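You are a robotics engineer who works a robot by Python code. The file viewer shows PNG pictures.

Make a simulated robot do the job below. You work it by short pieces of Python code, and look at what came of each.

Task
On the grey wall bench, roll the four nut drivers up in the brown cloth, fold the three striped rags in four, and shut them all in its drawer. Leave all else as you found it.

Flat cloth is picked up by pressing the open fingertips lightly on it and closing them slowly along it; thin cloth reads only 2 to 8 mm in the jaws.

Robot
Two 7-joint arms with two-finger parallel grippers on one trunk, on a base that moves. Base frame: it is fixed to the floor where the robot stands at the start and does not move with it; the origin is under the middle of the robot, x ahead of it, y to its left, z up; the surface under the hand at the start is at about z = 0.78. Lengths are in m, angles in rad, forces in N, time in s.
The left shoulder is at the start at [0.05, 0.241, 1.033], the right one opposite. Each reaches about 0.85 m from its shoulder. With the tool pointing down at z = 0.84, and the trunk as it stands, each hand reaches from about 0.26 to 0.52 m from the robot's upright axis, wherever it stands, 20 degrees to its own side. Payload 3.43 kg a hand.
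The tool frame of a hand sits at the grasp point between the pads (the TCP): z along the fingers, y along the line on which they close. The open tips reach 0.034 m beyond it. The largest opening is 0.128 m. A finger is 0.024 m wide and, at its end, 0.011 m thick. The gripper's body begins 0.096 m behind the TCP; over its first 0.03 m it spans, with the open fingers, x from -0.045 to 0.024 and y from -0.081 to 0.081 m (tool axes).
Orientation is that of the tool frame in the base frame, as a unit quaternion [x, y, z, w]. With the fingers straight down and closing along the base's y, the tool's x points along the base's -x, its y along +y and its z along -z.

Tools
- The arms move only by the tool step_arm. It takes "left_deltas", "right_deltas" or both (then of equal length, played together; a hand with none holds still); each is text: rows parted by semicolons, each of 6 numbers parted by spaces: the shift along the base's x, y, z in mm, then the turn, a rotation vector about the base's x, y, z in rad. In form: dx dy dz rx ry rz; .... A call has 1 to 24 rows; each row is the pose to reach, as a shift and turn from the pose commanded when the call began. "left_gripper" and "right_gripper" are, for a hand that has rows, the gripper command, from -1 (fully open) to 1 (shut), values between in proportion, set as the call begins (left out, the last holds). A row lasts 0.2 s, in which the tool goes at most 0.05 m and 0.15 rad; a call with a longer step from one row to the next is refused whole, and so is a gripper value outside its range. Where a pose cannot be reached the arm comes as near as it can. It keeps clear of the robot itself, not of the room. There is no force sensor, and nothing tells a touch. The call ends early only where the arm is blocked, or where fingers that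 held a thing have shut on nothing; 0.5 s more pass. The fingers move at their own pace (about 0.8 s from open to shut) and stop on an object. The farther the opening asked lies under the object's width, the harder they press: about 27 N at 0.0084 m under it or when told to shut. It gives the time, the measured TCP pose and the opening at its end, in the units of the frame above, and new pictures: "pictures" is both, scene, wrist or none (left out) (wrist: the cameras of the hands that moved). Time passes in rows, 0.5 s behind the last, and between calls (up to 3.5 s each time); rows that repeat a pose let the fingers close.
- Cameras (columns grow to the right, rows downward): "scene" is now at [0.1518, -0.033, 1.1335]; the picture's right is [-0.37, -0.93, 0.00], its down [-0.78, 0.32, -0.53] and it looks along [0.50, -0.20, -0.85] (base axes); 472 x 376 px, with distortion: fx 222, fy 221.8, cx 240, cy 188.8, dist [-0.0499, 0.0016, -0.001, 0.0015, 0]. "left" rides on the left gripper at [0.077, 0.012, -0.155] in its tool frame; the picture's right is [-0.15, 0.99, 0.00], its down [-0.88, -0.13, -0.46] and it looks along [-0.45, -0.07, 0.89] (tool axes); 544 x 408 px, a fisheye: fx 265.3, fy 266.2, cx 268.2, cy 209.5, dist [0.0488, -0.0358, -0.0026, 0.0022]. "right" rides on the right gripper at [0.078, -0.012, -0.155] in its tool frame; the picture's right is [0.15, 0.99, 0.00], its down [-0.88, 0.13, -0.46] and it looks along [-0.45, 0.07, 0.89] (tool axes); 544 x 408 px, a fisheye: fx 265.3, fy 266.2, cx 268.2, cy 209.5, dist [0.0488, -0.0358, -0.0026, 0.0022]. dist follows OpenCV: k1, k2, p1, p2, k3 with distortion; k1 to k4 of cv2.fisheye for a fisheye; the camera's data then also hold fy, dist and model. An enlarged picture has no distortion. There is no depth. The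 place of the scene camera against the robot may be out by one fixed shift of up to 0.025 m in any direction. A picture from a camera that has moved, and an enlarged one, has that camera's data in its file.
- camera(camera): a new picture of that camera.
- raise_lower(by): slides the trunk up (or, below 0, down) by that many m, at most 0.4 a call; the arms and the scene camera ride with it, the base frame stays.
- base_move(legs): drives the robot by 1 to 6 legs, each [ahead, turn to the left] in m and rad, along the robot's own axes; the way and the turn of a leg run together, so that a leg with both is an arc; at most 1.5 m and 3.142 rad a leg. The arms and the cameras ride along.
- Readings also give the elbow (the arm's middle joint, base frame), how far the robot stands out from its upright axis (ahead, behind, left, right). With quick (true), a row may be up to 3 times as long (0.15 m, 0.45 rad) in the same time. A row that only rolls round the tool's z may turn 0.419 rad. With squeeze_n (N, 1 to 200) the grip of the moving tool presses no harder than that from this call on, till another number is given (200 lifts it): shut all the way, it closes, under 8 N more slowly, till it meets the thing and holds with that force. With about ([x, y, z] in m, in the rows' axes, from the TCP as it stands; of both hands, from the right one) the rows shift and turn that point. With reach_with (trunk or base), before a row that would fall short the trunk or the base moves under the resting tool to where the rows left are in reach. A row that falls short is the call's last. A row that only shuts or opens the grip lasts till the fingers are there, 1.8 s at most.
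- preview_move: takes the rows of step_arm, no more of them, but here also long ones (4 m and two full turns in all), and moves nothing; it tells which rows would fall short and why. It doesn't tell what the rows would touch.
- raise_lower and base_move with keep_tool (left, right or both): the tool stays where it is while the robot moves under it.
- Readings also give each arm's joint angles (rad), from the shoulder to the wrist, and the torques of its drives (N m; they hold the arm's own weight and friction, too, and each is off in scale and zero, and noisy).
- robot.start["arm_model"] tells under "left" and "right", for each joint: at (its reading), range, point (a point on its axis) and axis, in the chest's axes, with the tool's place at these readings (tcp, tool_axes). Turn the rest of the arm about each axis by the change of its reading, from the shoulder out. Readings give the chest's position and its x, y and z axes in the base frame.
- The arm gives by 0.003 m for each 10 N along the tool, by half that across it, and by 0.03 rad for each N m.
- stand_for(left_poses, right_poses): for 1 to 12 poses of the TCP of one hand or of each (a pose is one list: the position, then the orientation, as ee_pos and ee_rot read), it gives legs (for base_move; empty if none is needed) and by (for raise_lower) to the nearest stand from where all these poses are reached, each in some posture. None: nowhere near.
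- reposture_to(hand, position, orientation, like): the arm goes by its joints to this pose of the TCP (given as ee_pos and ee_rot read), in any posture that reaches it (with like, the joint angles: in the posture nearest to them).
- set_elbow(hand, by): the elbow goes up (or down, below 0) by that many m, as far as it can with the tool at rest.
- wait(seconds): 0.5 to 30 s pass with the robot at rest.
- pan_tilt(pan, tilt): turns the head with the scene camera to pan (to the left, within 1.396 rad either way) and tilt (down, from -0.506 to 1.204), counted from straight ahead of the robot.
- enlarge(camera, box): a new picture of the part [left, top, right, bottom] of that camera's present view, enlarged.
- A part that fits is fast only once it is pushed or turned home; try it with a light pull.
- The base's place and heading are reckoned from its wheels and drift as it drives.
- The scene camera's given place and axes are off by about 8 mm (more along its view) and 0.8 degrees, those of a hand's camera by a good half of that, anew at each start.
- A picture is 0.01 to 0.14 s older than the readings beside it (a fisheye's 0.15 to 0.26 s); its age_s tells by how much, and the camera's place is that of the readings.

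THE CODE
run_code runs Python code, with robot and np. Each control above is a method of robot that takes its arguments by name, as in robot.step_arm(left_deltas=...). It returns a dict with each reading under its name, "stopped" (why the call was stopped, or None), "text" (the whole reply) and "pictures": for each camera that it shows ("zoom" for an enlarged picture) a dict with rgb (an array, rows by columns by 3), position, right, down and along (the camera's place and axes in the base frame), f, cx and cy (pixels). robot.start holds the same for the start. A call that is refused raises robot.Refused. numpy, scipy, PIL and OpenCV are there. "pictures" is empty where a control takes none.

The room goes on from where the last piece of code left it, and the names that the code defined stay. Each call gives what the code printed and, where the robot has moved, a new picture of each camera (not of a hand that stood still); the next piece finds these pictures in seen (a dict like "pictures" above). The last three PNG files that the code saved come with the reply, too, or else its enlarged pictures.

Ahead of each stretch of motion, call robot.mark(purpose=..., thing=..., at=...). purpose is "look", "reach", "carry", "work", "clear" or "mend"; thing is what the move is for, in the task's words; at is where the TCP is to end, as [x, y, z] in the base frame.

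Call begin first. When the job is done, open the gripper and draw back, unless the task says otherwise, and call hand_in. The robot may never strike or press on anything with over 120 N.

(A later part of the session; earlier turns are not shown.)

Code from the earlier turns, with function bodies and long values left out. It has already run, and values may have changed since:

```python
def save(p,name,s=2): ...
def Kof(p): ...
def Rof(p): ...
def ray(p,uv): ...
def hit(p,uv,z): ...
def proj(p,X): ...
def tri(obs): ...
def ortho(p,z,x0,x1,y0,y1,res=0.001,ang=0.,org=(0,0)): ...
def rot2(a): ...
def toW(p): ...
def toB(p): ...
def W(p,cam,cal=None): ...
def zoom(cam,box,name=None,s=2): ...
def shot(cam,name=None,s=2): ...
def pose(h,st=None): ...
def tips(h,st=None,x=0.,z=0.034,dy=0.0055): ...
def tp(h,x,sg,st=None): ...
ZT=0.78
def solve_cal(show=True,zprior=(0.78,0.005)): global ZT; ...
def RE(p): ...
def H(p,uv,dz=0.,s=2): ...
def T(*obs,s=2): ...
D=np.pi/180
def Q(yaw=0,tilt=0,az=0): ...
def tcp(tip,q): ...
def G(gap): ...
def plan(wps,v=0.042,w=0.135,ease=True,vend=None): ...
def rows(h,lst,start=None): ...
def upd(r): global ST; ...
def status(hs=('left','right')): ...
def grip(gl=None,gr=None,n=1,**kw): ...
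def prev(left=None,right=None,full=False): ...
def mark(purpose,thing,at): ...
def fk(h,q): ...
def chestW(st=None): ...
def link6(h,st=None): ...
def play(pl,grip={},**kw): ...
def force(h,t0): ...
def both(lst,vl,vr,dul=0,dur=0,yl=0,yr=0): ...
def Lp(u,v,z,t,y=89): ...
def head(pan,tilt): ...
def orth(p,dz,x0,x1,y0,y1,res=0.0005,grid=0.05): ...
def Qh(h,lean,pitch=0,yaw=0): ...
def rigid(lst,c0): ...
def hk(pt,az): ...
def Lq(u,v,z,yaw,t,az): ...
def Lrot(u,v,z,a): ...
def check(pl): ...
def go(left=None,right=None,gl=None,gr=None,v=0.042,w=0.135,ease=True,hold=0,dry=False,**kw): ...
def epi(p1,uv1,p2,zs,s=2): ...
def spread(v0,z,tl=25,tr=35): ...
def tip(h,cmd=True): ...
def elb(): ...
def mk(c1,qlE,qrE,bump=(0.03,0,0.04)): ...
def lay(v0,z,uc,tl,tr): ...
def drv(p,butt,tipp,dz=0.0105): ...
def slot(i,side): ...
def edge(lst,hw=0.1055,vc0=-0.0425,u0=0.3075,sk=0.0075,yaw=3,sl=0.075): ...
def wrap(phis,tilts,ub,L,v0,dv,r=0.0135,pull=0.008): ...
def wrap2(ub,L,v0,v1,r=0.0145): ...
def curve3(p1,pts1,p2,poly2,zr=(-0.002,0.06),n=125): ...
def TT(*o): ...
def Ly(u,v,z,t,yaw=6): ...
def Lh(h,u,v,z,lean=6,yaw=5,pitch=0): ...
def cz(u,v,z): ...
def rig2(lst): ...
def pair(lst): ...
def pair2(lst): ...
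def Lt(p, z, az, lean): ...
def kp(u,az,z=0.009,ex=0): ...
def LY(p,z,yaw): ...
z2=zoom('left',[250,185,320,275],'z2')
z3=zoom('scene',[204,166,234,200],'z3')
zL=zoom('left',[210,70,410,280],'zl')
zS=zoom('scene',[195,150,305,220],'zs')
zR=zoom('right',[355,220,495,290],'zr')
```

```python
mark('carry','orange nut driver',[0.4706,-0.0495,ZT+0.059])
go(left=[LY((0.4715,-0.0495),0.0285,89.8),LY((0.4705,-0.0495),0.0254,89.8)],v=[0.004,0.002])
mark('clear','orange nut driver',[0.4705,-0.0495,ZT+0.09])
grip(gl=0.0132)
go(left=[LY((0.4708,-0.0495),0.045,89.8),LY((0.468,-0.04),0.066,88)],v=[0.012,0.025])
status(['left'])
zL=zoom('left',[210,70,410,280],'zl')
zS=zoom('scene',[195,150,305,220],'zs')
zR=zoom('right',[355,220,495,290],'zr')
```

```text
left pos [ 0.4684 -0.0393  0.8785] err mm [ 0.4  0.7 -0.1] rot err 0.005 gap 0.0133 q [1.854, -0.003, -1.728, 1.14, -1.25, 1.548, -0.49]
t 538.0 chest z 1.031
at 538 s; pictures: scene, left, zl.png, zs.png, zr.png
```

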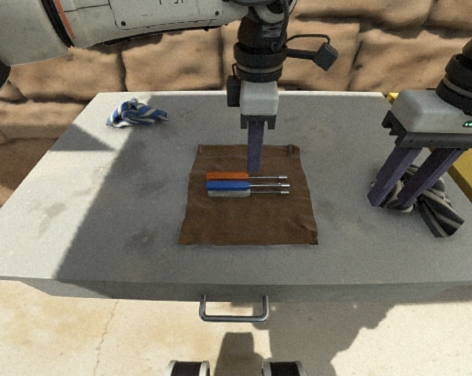

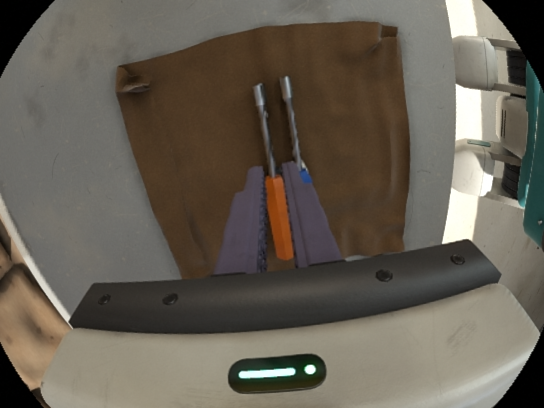

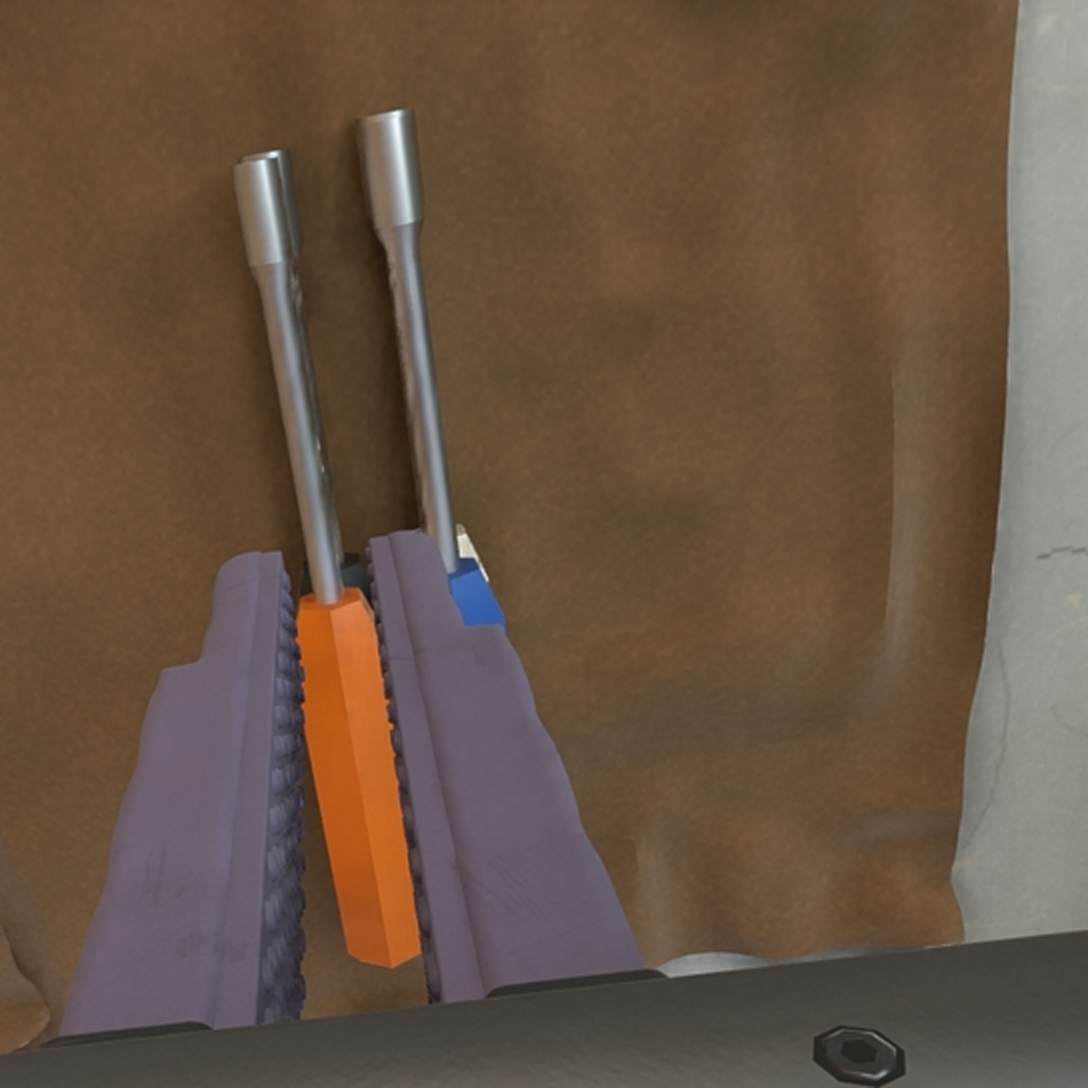

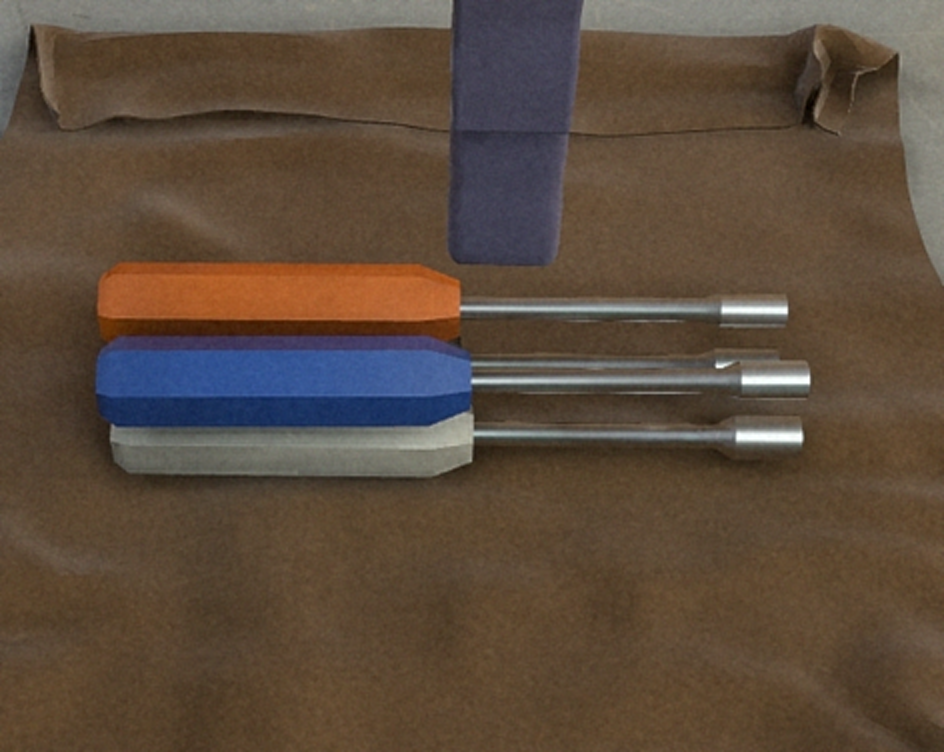

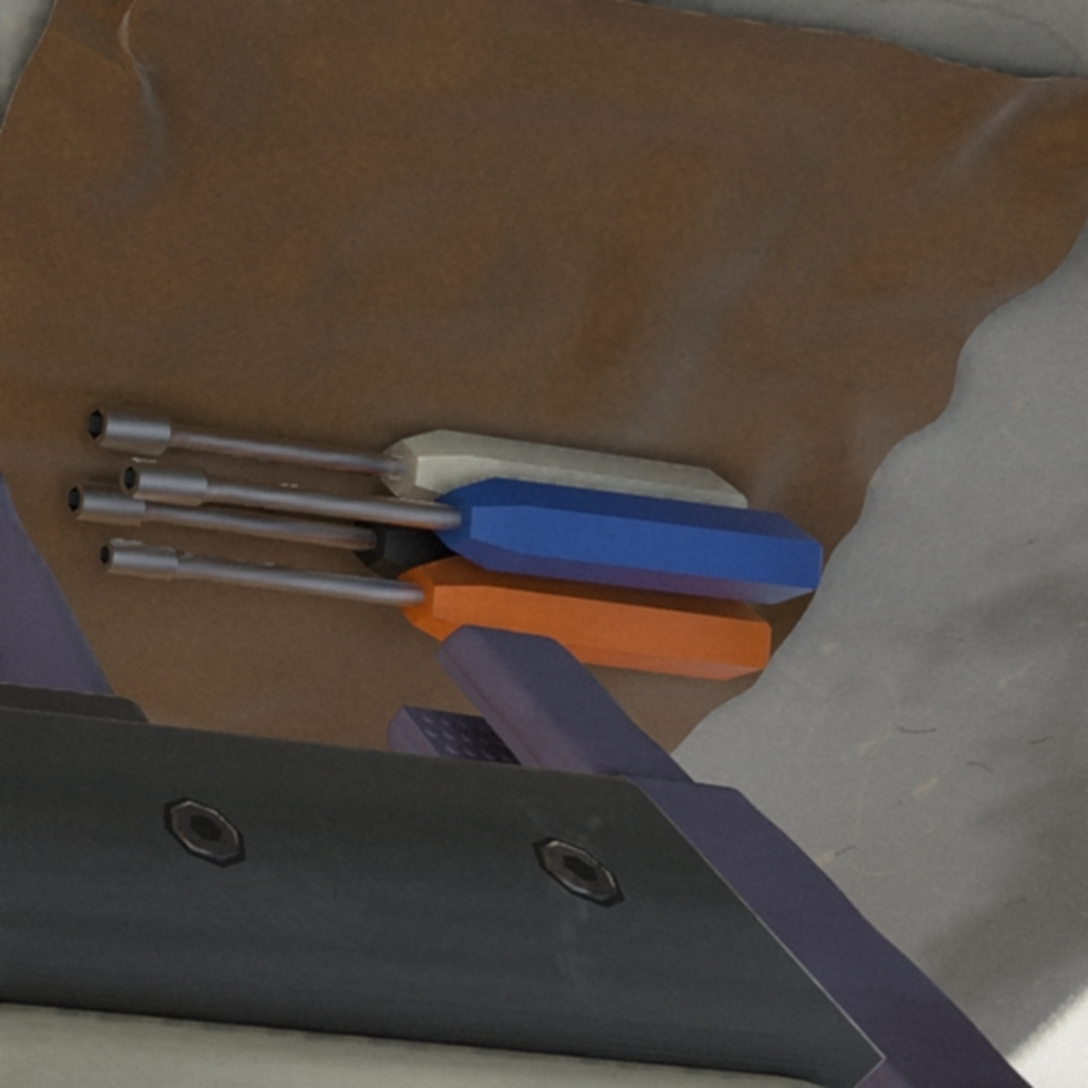

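```python
z1=zoom('scene',[170,215,250,260],'z1')
z2=zoom('scene',[260,215,330,260],'z2')
z3=zoom('right',[345,130,425,200],'z3')
```

```text
at 538 s; pictures: z1.png, z2.png, z3.png
```

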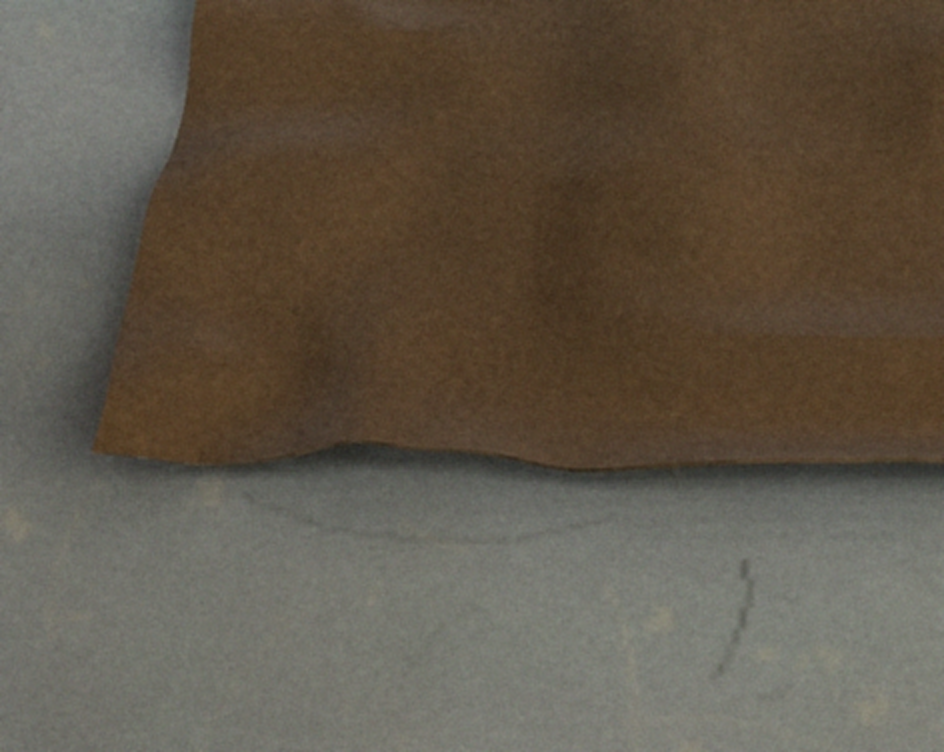

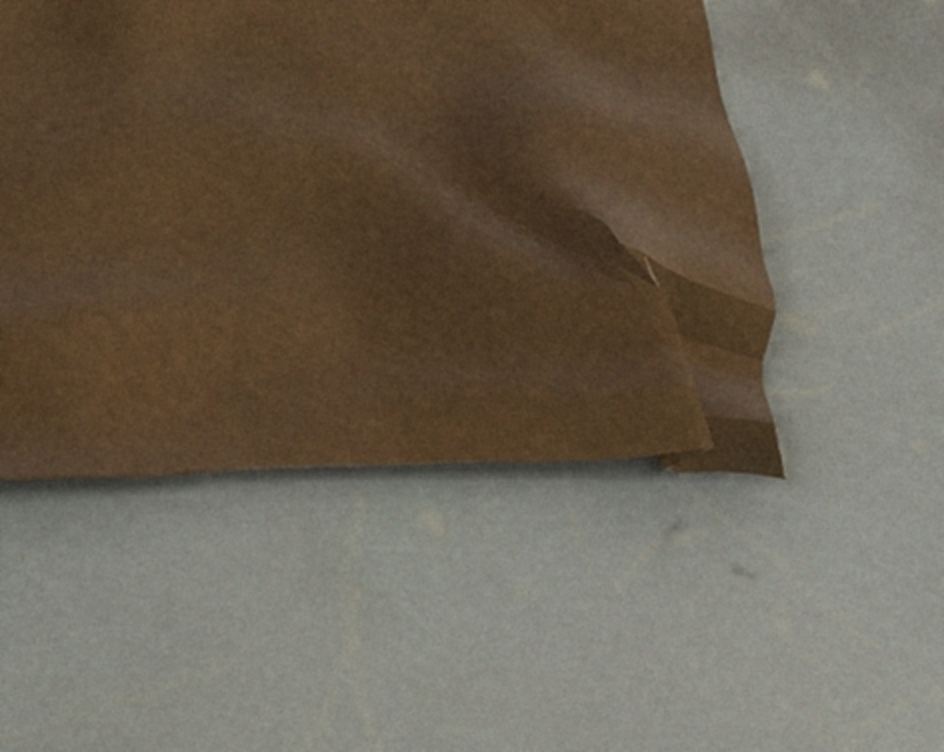

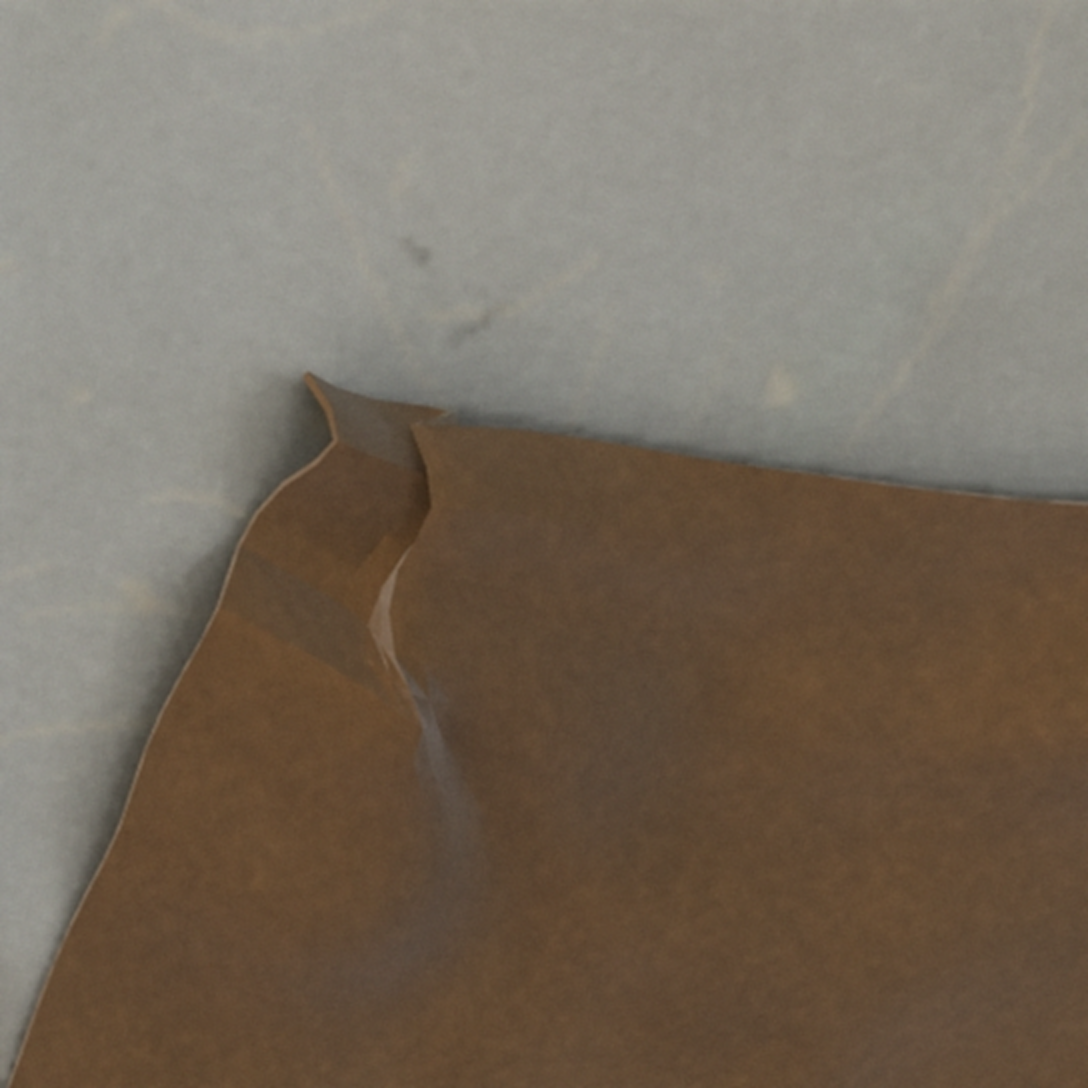

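```python
print('R corner',TT((z2,(784,478)),(z3,(308,374))),'pleat',TT((z2,(710,448)),(z3,(414,425))),'under',TT((z2,(662,469)),(z3,(448,412))))
for uv in [(93,451),(250,462),(345,442),(580,468),(900,462)]: print(H(z1,uv,0.003).ravel()[:2].round(4),end=' ')
print()
for uv in [(10,479),(300,467),(600,458)]: print(H(z2,uv,0.004).ravel()[:2].round(4),end=' ')
print()
z4=zoom('right',[460,160,530,230],'z4')
```

```text
R corner (array([ 0.329 , -0.1528,  0.0016]), array([0.4, 0.4])) pleat (array([ 0.3316, -0.1426,  0.0052]), array([0.4, 0.4])) under (array([ 0.3309, -0.1372,  0.0003]), array([0.3, 0.3]))
[0.3309 0.1006] [0.329  0.0762] [0.3323 0.0621] [0.328  0.0257] [ 0.3288 -0.0231] 
[ 0.3274 -0.0488] [ 0.3291 -0.0877] [ 0.3303 -0.128 ] 
at 538 s; pictures: z4.png
```

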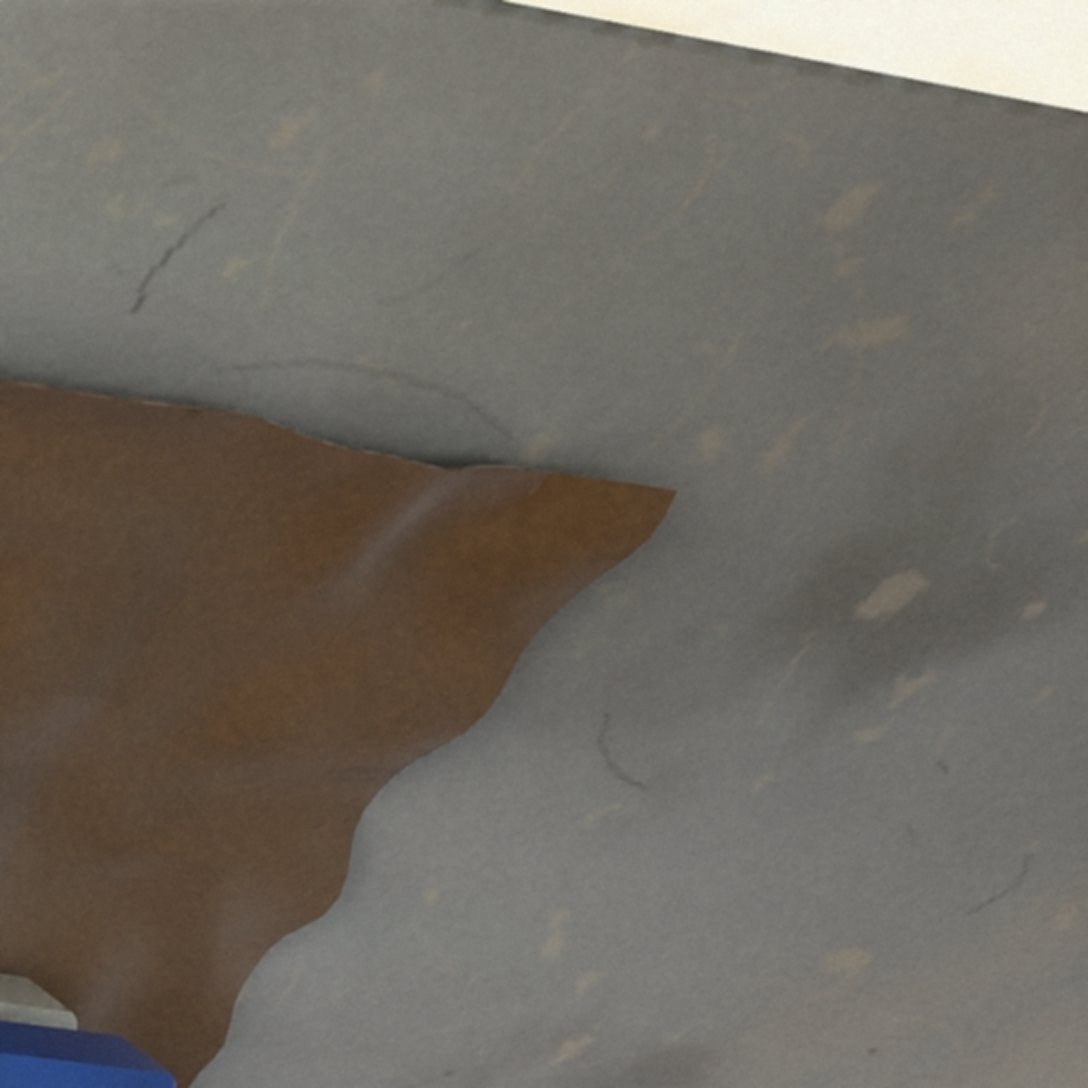

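```python
mark('reach','brown cloth',[0.334,0.074,ZT+0.06])
go(left=[LY((0.41,0.03),0.08,48),LY((0.345,0.07),0.05,5),LY((0.334,0.074),0.02,0)],
   right=[LY((0.355,-0.23),0.075,0),LY((0.338,-0.15),0.045,0),LY((0.334,-0.128),0.02,0)],gl=0.04,gr=0.04)
status()
zL=zoom('left',[190,110,370,270],'zl')
zR=zoom('right',[170,110,350,270],'zr')
```

```text
left pos [0.3341 0.0742 0.8323] err mm [ 0.1  0.2 -0.3] rot err 0.005 gap 0.0403 q [1.759, 0.496, -1.648, 2.021, -1.412, 1.508, -1.625]
right pos [ 0.3336 -0.128   0.8322] err mm [-0.4  0.  -0.4] rot err 0.004 gap 0.04 q [2.023, 0.642, -1.941, 2.117, -1.302, 1.319, -1.765]
t 541.2 chest z 1.0317
at 541 s; pictures: scene, right, left, zl.png, zr.png
```

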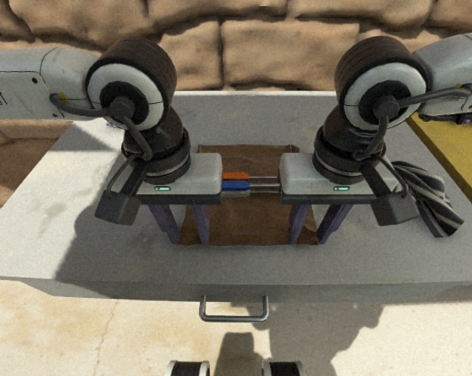

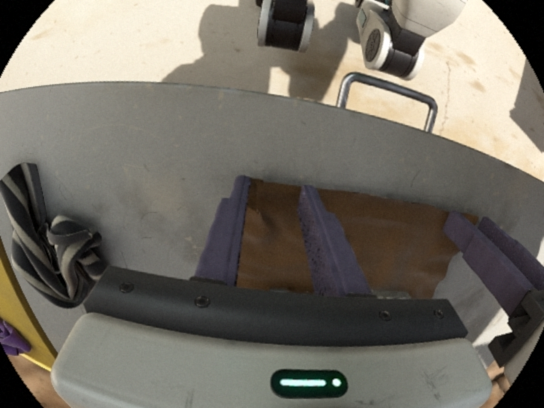

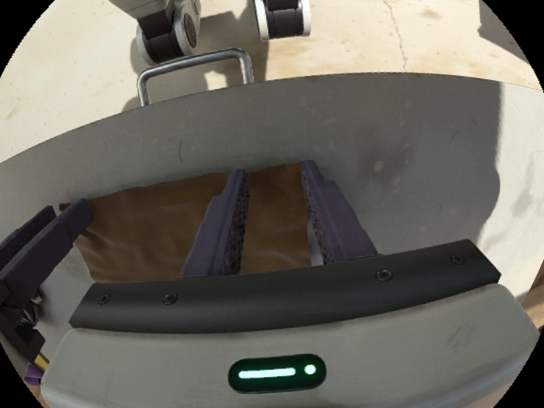

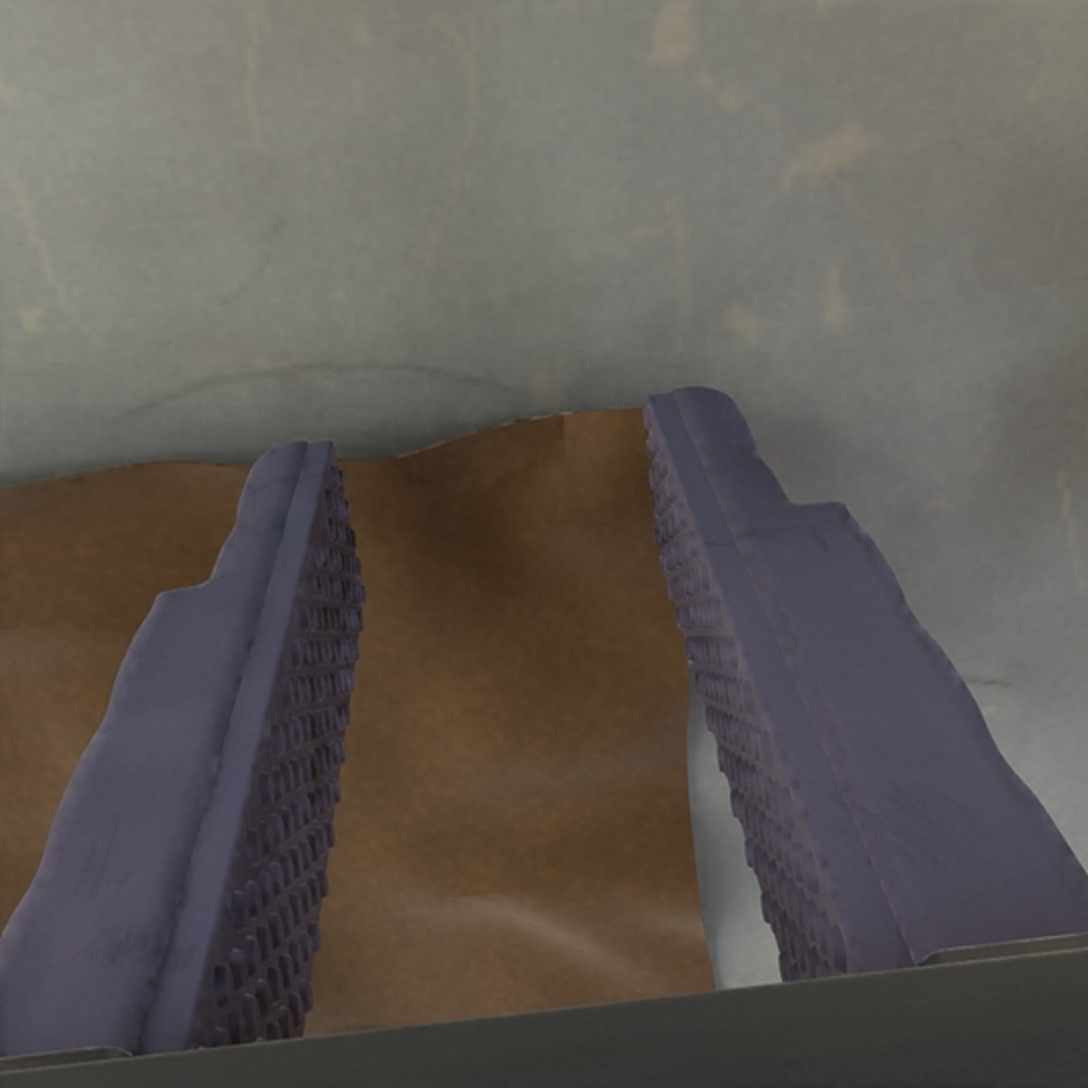

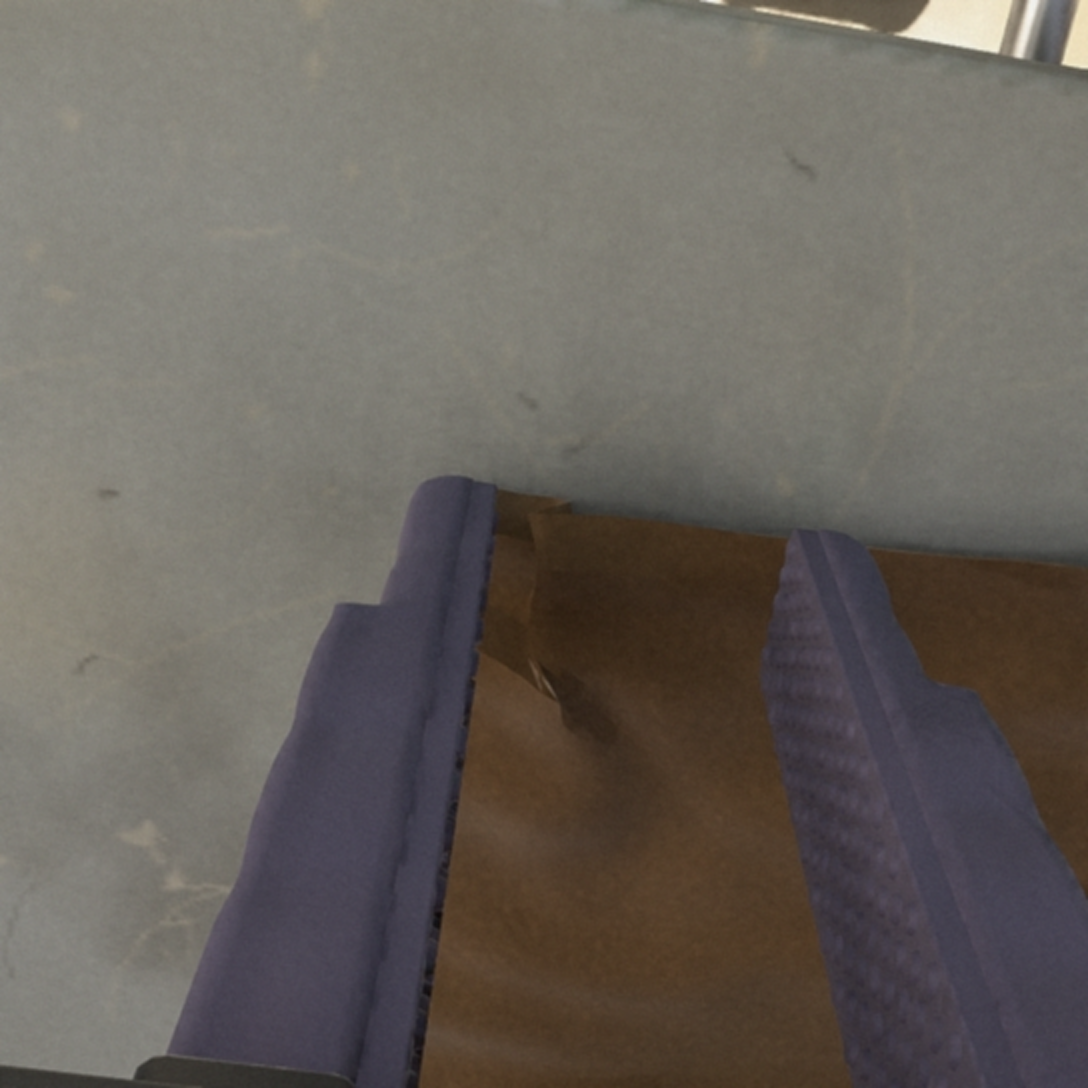

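```python
print('L hem',H(zL,(640,408),0.002).ravel().round(4),H(zL,(345,459),0.004).ravel().round(4),'side',H(zL,(690,720),0.003).ravel().round(4),'fingers',H(zL,(648,397),0.02).ravel().round(4),H(zL,(331,441),0.02).ravel().round(4))
print('R hem',H(zR,(498,490),0.002).ravel().round(4),H(zR,(785,538),0.005).ravel().round(4),'pleat',H(zR,(531,514),0.005).ravel().round(4),'fingers',H(zR,(495,485),0.02).ravel().round(4),H(zR,(797,532),0.02).ravel().round(4))
def hingepath(pts,vl,vr):
    L=[];Rr=[]
    for u,z,t in pts:
        c=np.array([u,z])-0.012*np.array([np.cos(t*D),np.sin(t*D)])
        L.append(Lq(c[0],vl,c[1],0,t,0));Rr.append(Lq(c[0],vr,c[1],0,t,0))
    return dict(left=L,right=Rr)
HP=[(0.354,0.022,0),(0.368,0.051,-3),(0.397,0.078,-9),(0.434,0.090,-17),(0.463,0.083,-24),(0.479,0.068,-29),(0.488,0.050,-32)]
go(**hingepath(HP,0.067,-0.121),dry=True)
```

```text
L hem [0.3306 0.0953 0.7806] [0.3314 0.0525 0.7826] side [0.3822 0.0984 0.7816] fingers [0.3234 0.0952 0.7986] [0.3233 0.0533 0.7986]
R hem [ 0.3302 -0.1483  0.7806] [ 0.3302 -0.1049  0.7836] pleat [ 0.332  -0.143   0.7836] fingers [ 0.3228 -0.1487  0.7986] [ 0.3234 -0.1065  0.7986]
7 rows: left hand would fall short: row 6, 7 (row 6: joint 6 at its end (1 is at the shoulder); short by 0.004 m and 0.017 rad; no clear posture reaches the last pose from here; it does with the base 0.1 m ahead and 0.0 to the left; it does with the tool turned by [-0.209, -0.489, 0.0] rad about the base axes; with reach_with the robot looks for a place from which the rows are in reach)
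right hand would fall short: row 7 (row 7: joint 6 at its end (1 is at the shoulder); short by 0.006 m and 0.017 rad; the last pose is in reach with the trunk moved by 0.05 m; with reach_with the robot looks for a place from which the rows are in reach)
at 541 s; pictures: scene
```

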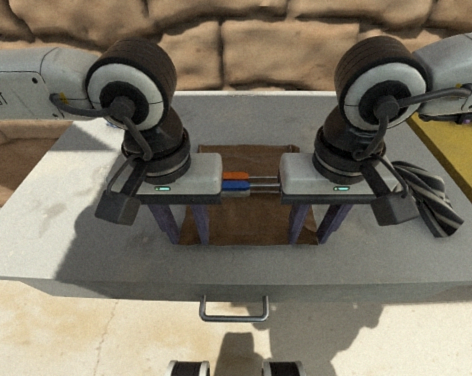

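```python
def hingepath(pts,vl,vr):
    L=[];Rr=[]
    for p in pts:
        u,z,t=p[:3];y=p[3] if len(p)>3 else 0
        c=np.array([u,z])-0.012*np.array([np.cos(t*D),np.sin(t*D)])
        L.append(Lq(c[0],vl,c[1],y,t,0));Rr.append(Lq(c[0],vr,c[1],-y,t,0))
    return dict(left=L,right=Rr)
for te in (-28,-26,-24):
    HP=[(0.354,0.022,0),(0.368,0.051,-2),(0.397,0.078,-7),(0.434,0.090,te*0.5),(0.463,0.083,te*0.72),(0.479,0.068,te*0.88),(0.488,0.050,te)]
    print(te);go(**hingepath(HP,0.067,-0.121),dry=True,v=0.02)
```

```text
-28
12 rows: every row is in reach
-26
12 rows: every row is in reach
-24
12 rows: every row is in reach
at 541 s; pictures: scene
```

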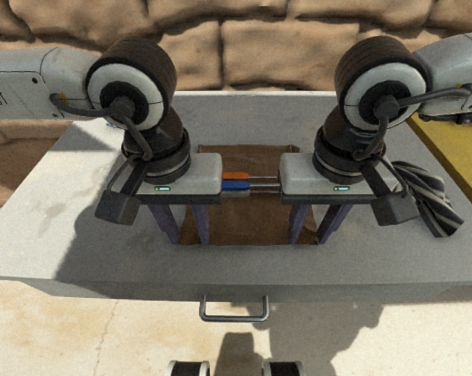

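```python
mark('reach','brown cloth',[0.334,0.074,ZT+0.036])
go(left=[LY((0.334,0.074),0.007,0),LY((0.334,0.074),0.0016,0)],right=[LY((0.334,-0.128),0.007,0),LY((0.334,-0.128),0.0016,0)],v=[0.012,0.005])
mark('work','brown cloth',[0.334,0.069,ZT+0.036])
go(left=[LY((0.334,0.069),0.0016,0)],right=[LY((0.334,-0.123),0.0016,0)],gl=0,gr=0,squeeze_n=12,v=0.0013,hold=2)
grip(gl=0,gr=0,squeeze_n=200)
status()
go(**hingepath([(0.347,0.006,0),(0.354,0.022,0)],0.0665,-0.1205),v=0.008)
status()
zL=zoom('left',[150,110,370,270],'zl')
zR=zoom('right',[170,110,390,270],'zr')
zS=zoom('scene',[160,150,340,270],'zs')
```

```text
left pos [0.3339 0.0683 0.8158] err mm [-0.1 -0.7  1.6] rot err 0.005 gap 0.0018 q [1.74, 0.469, -1.682, 2.018, -1.452, 1.477, -1.611]
right pos [ 0.3341 -0.1228  0.8152] err mm [0.1 0.2 1. ] rot err 0.005 gap 0.0022 q [1.981, 0.625, -1.955, 2.119, -1.353, 1.288, -1.74]
t 546.6 chest z 1.0323
left pos [0.3417 0.0664 0.8346] err mm [-0.3 -0.1  0. ] rot err 0.005 gap 0.0018 q [1.768, 0.461, -1.651, 1.979, -1.407, 1.513, -1.639]
right pos [ 0.3424 -0.1208  0.8344] err mm [ 0.4 -0.3 -0.2] rot err 0.005 gap 0.0022 q [2.021, 0.613, -1.937, 2.077, -1.292, 1.318, -1.777]
t 547.9 chest z 1.0316
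at 548 s; pictures: scene, right, left, zl.png, zr.png, zs.png
```

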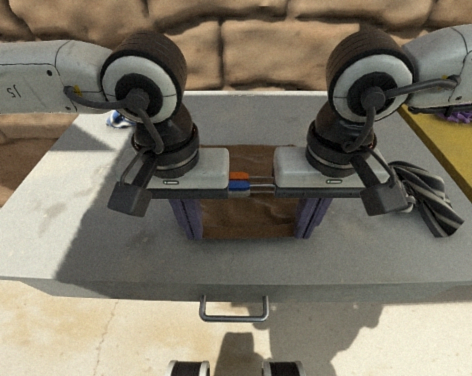

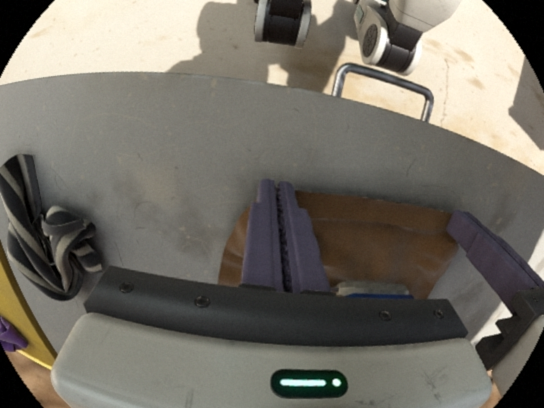

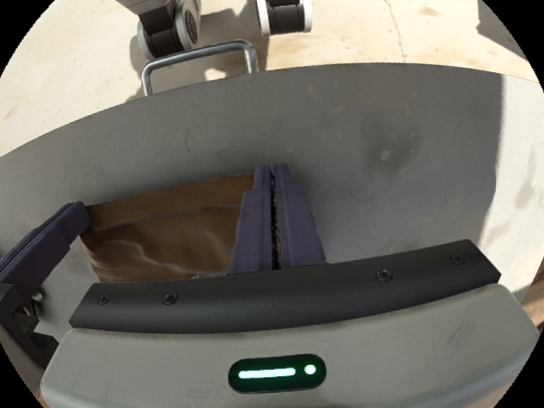

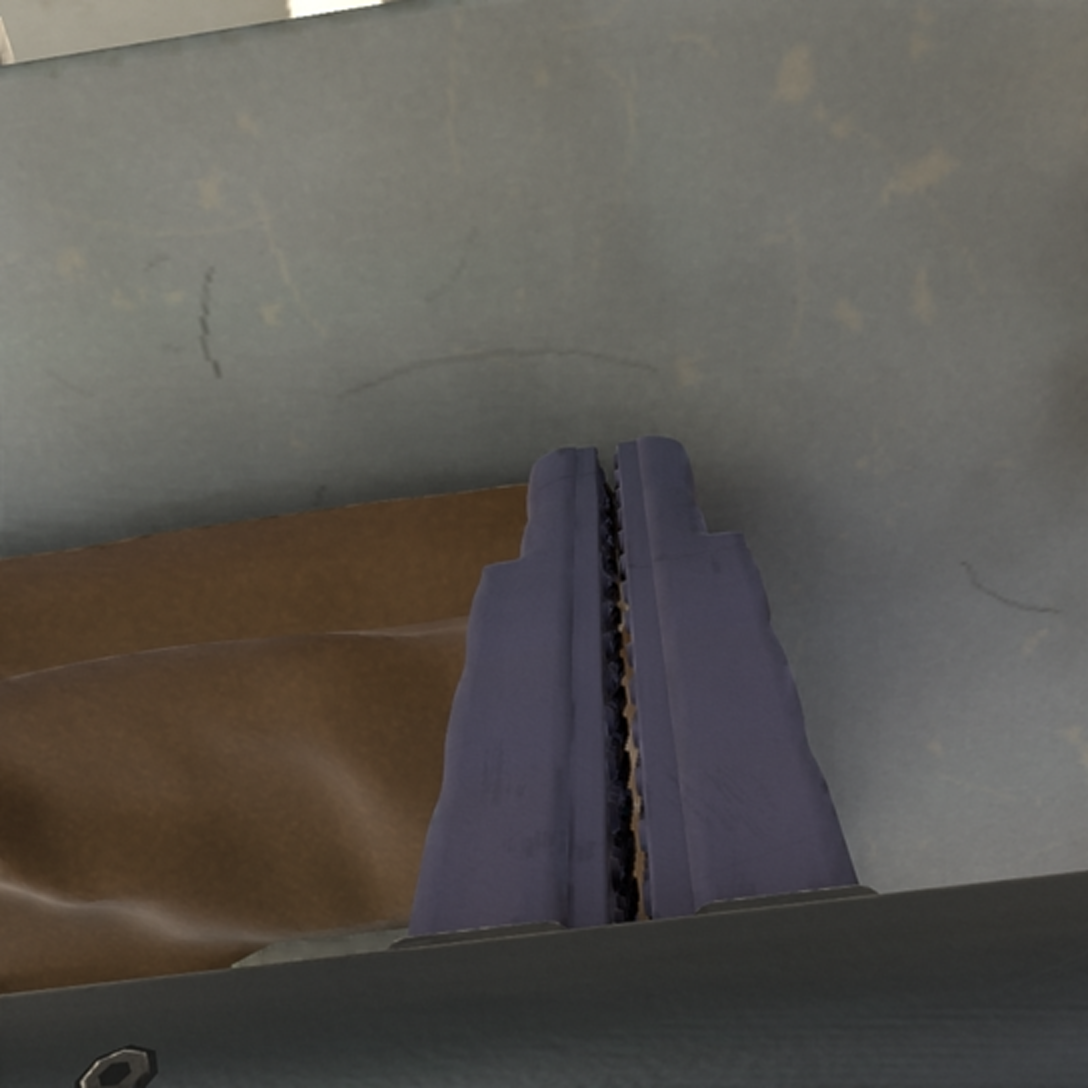

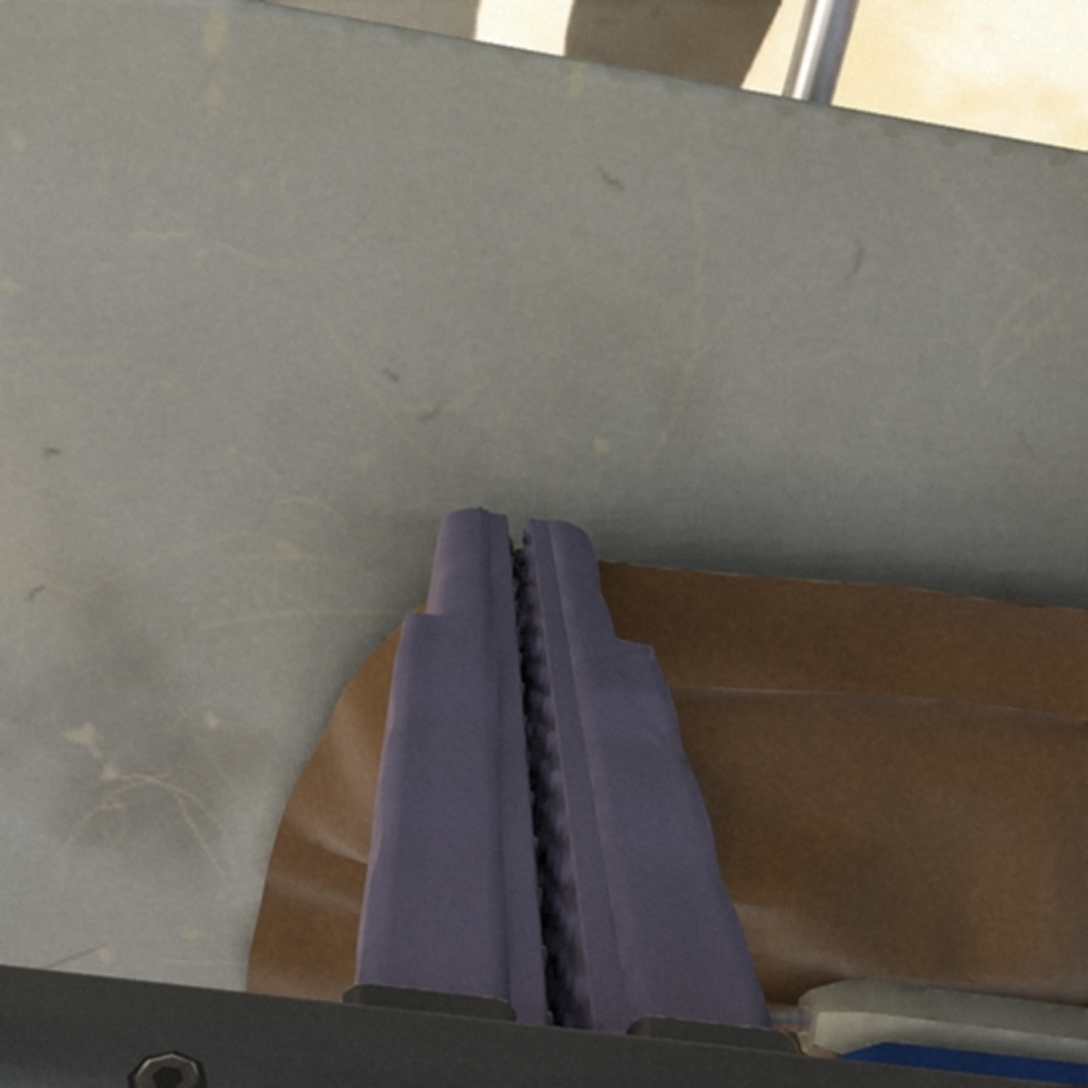

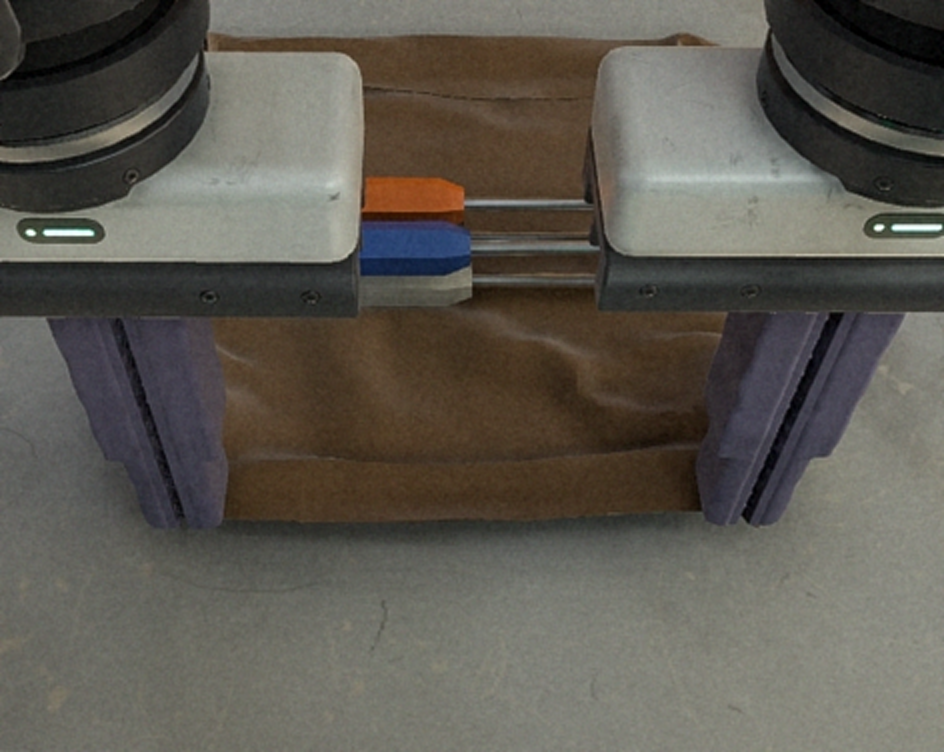

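```python
mark('work','brown cloth',[0.49,0.0665,ZT+0.09])
te=-28
HP=[(0.368,0.051,-2),(0.397,0.077,-7),(0.434,0.088,te*0.5),(0.463,0.081,te*0.72),(0.478,0.067,te*0.88)]
go(**hingepath(HP,0.0665,-0.1205),v=0.016)
status()
zL=zoom('left',[40,110,400,300],'zl')
zR=zoom('right',[170,110,530,300],'zr')
zS=zoom('scene',[170,130,330,230],'zs')
```

```text
left pos [0.4805 0.0666 0.8809] err mm [-0.7  0.1 -0.6] rot err 0.006 gap 0.0018 q [1.731, 0.028, -1.703, 0.686, -1.098, 1.948, -2.436]
right pos [ 0.4812 -0.121   0.8807] err mm [-0.1 -0.5 -0.8] rot err 0.007 gap 0.0022 q [1.81, 0.185, -1.883, 0.838, -0.969, 1.883, -2.489]
t 550.8 chest z 1.0318
at 551 s; pictures: scene, right, left, zl.png, zr.png, zs.png
```

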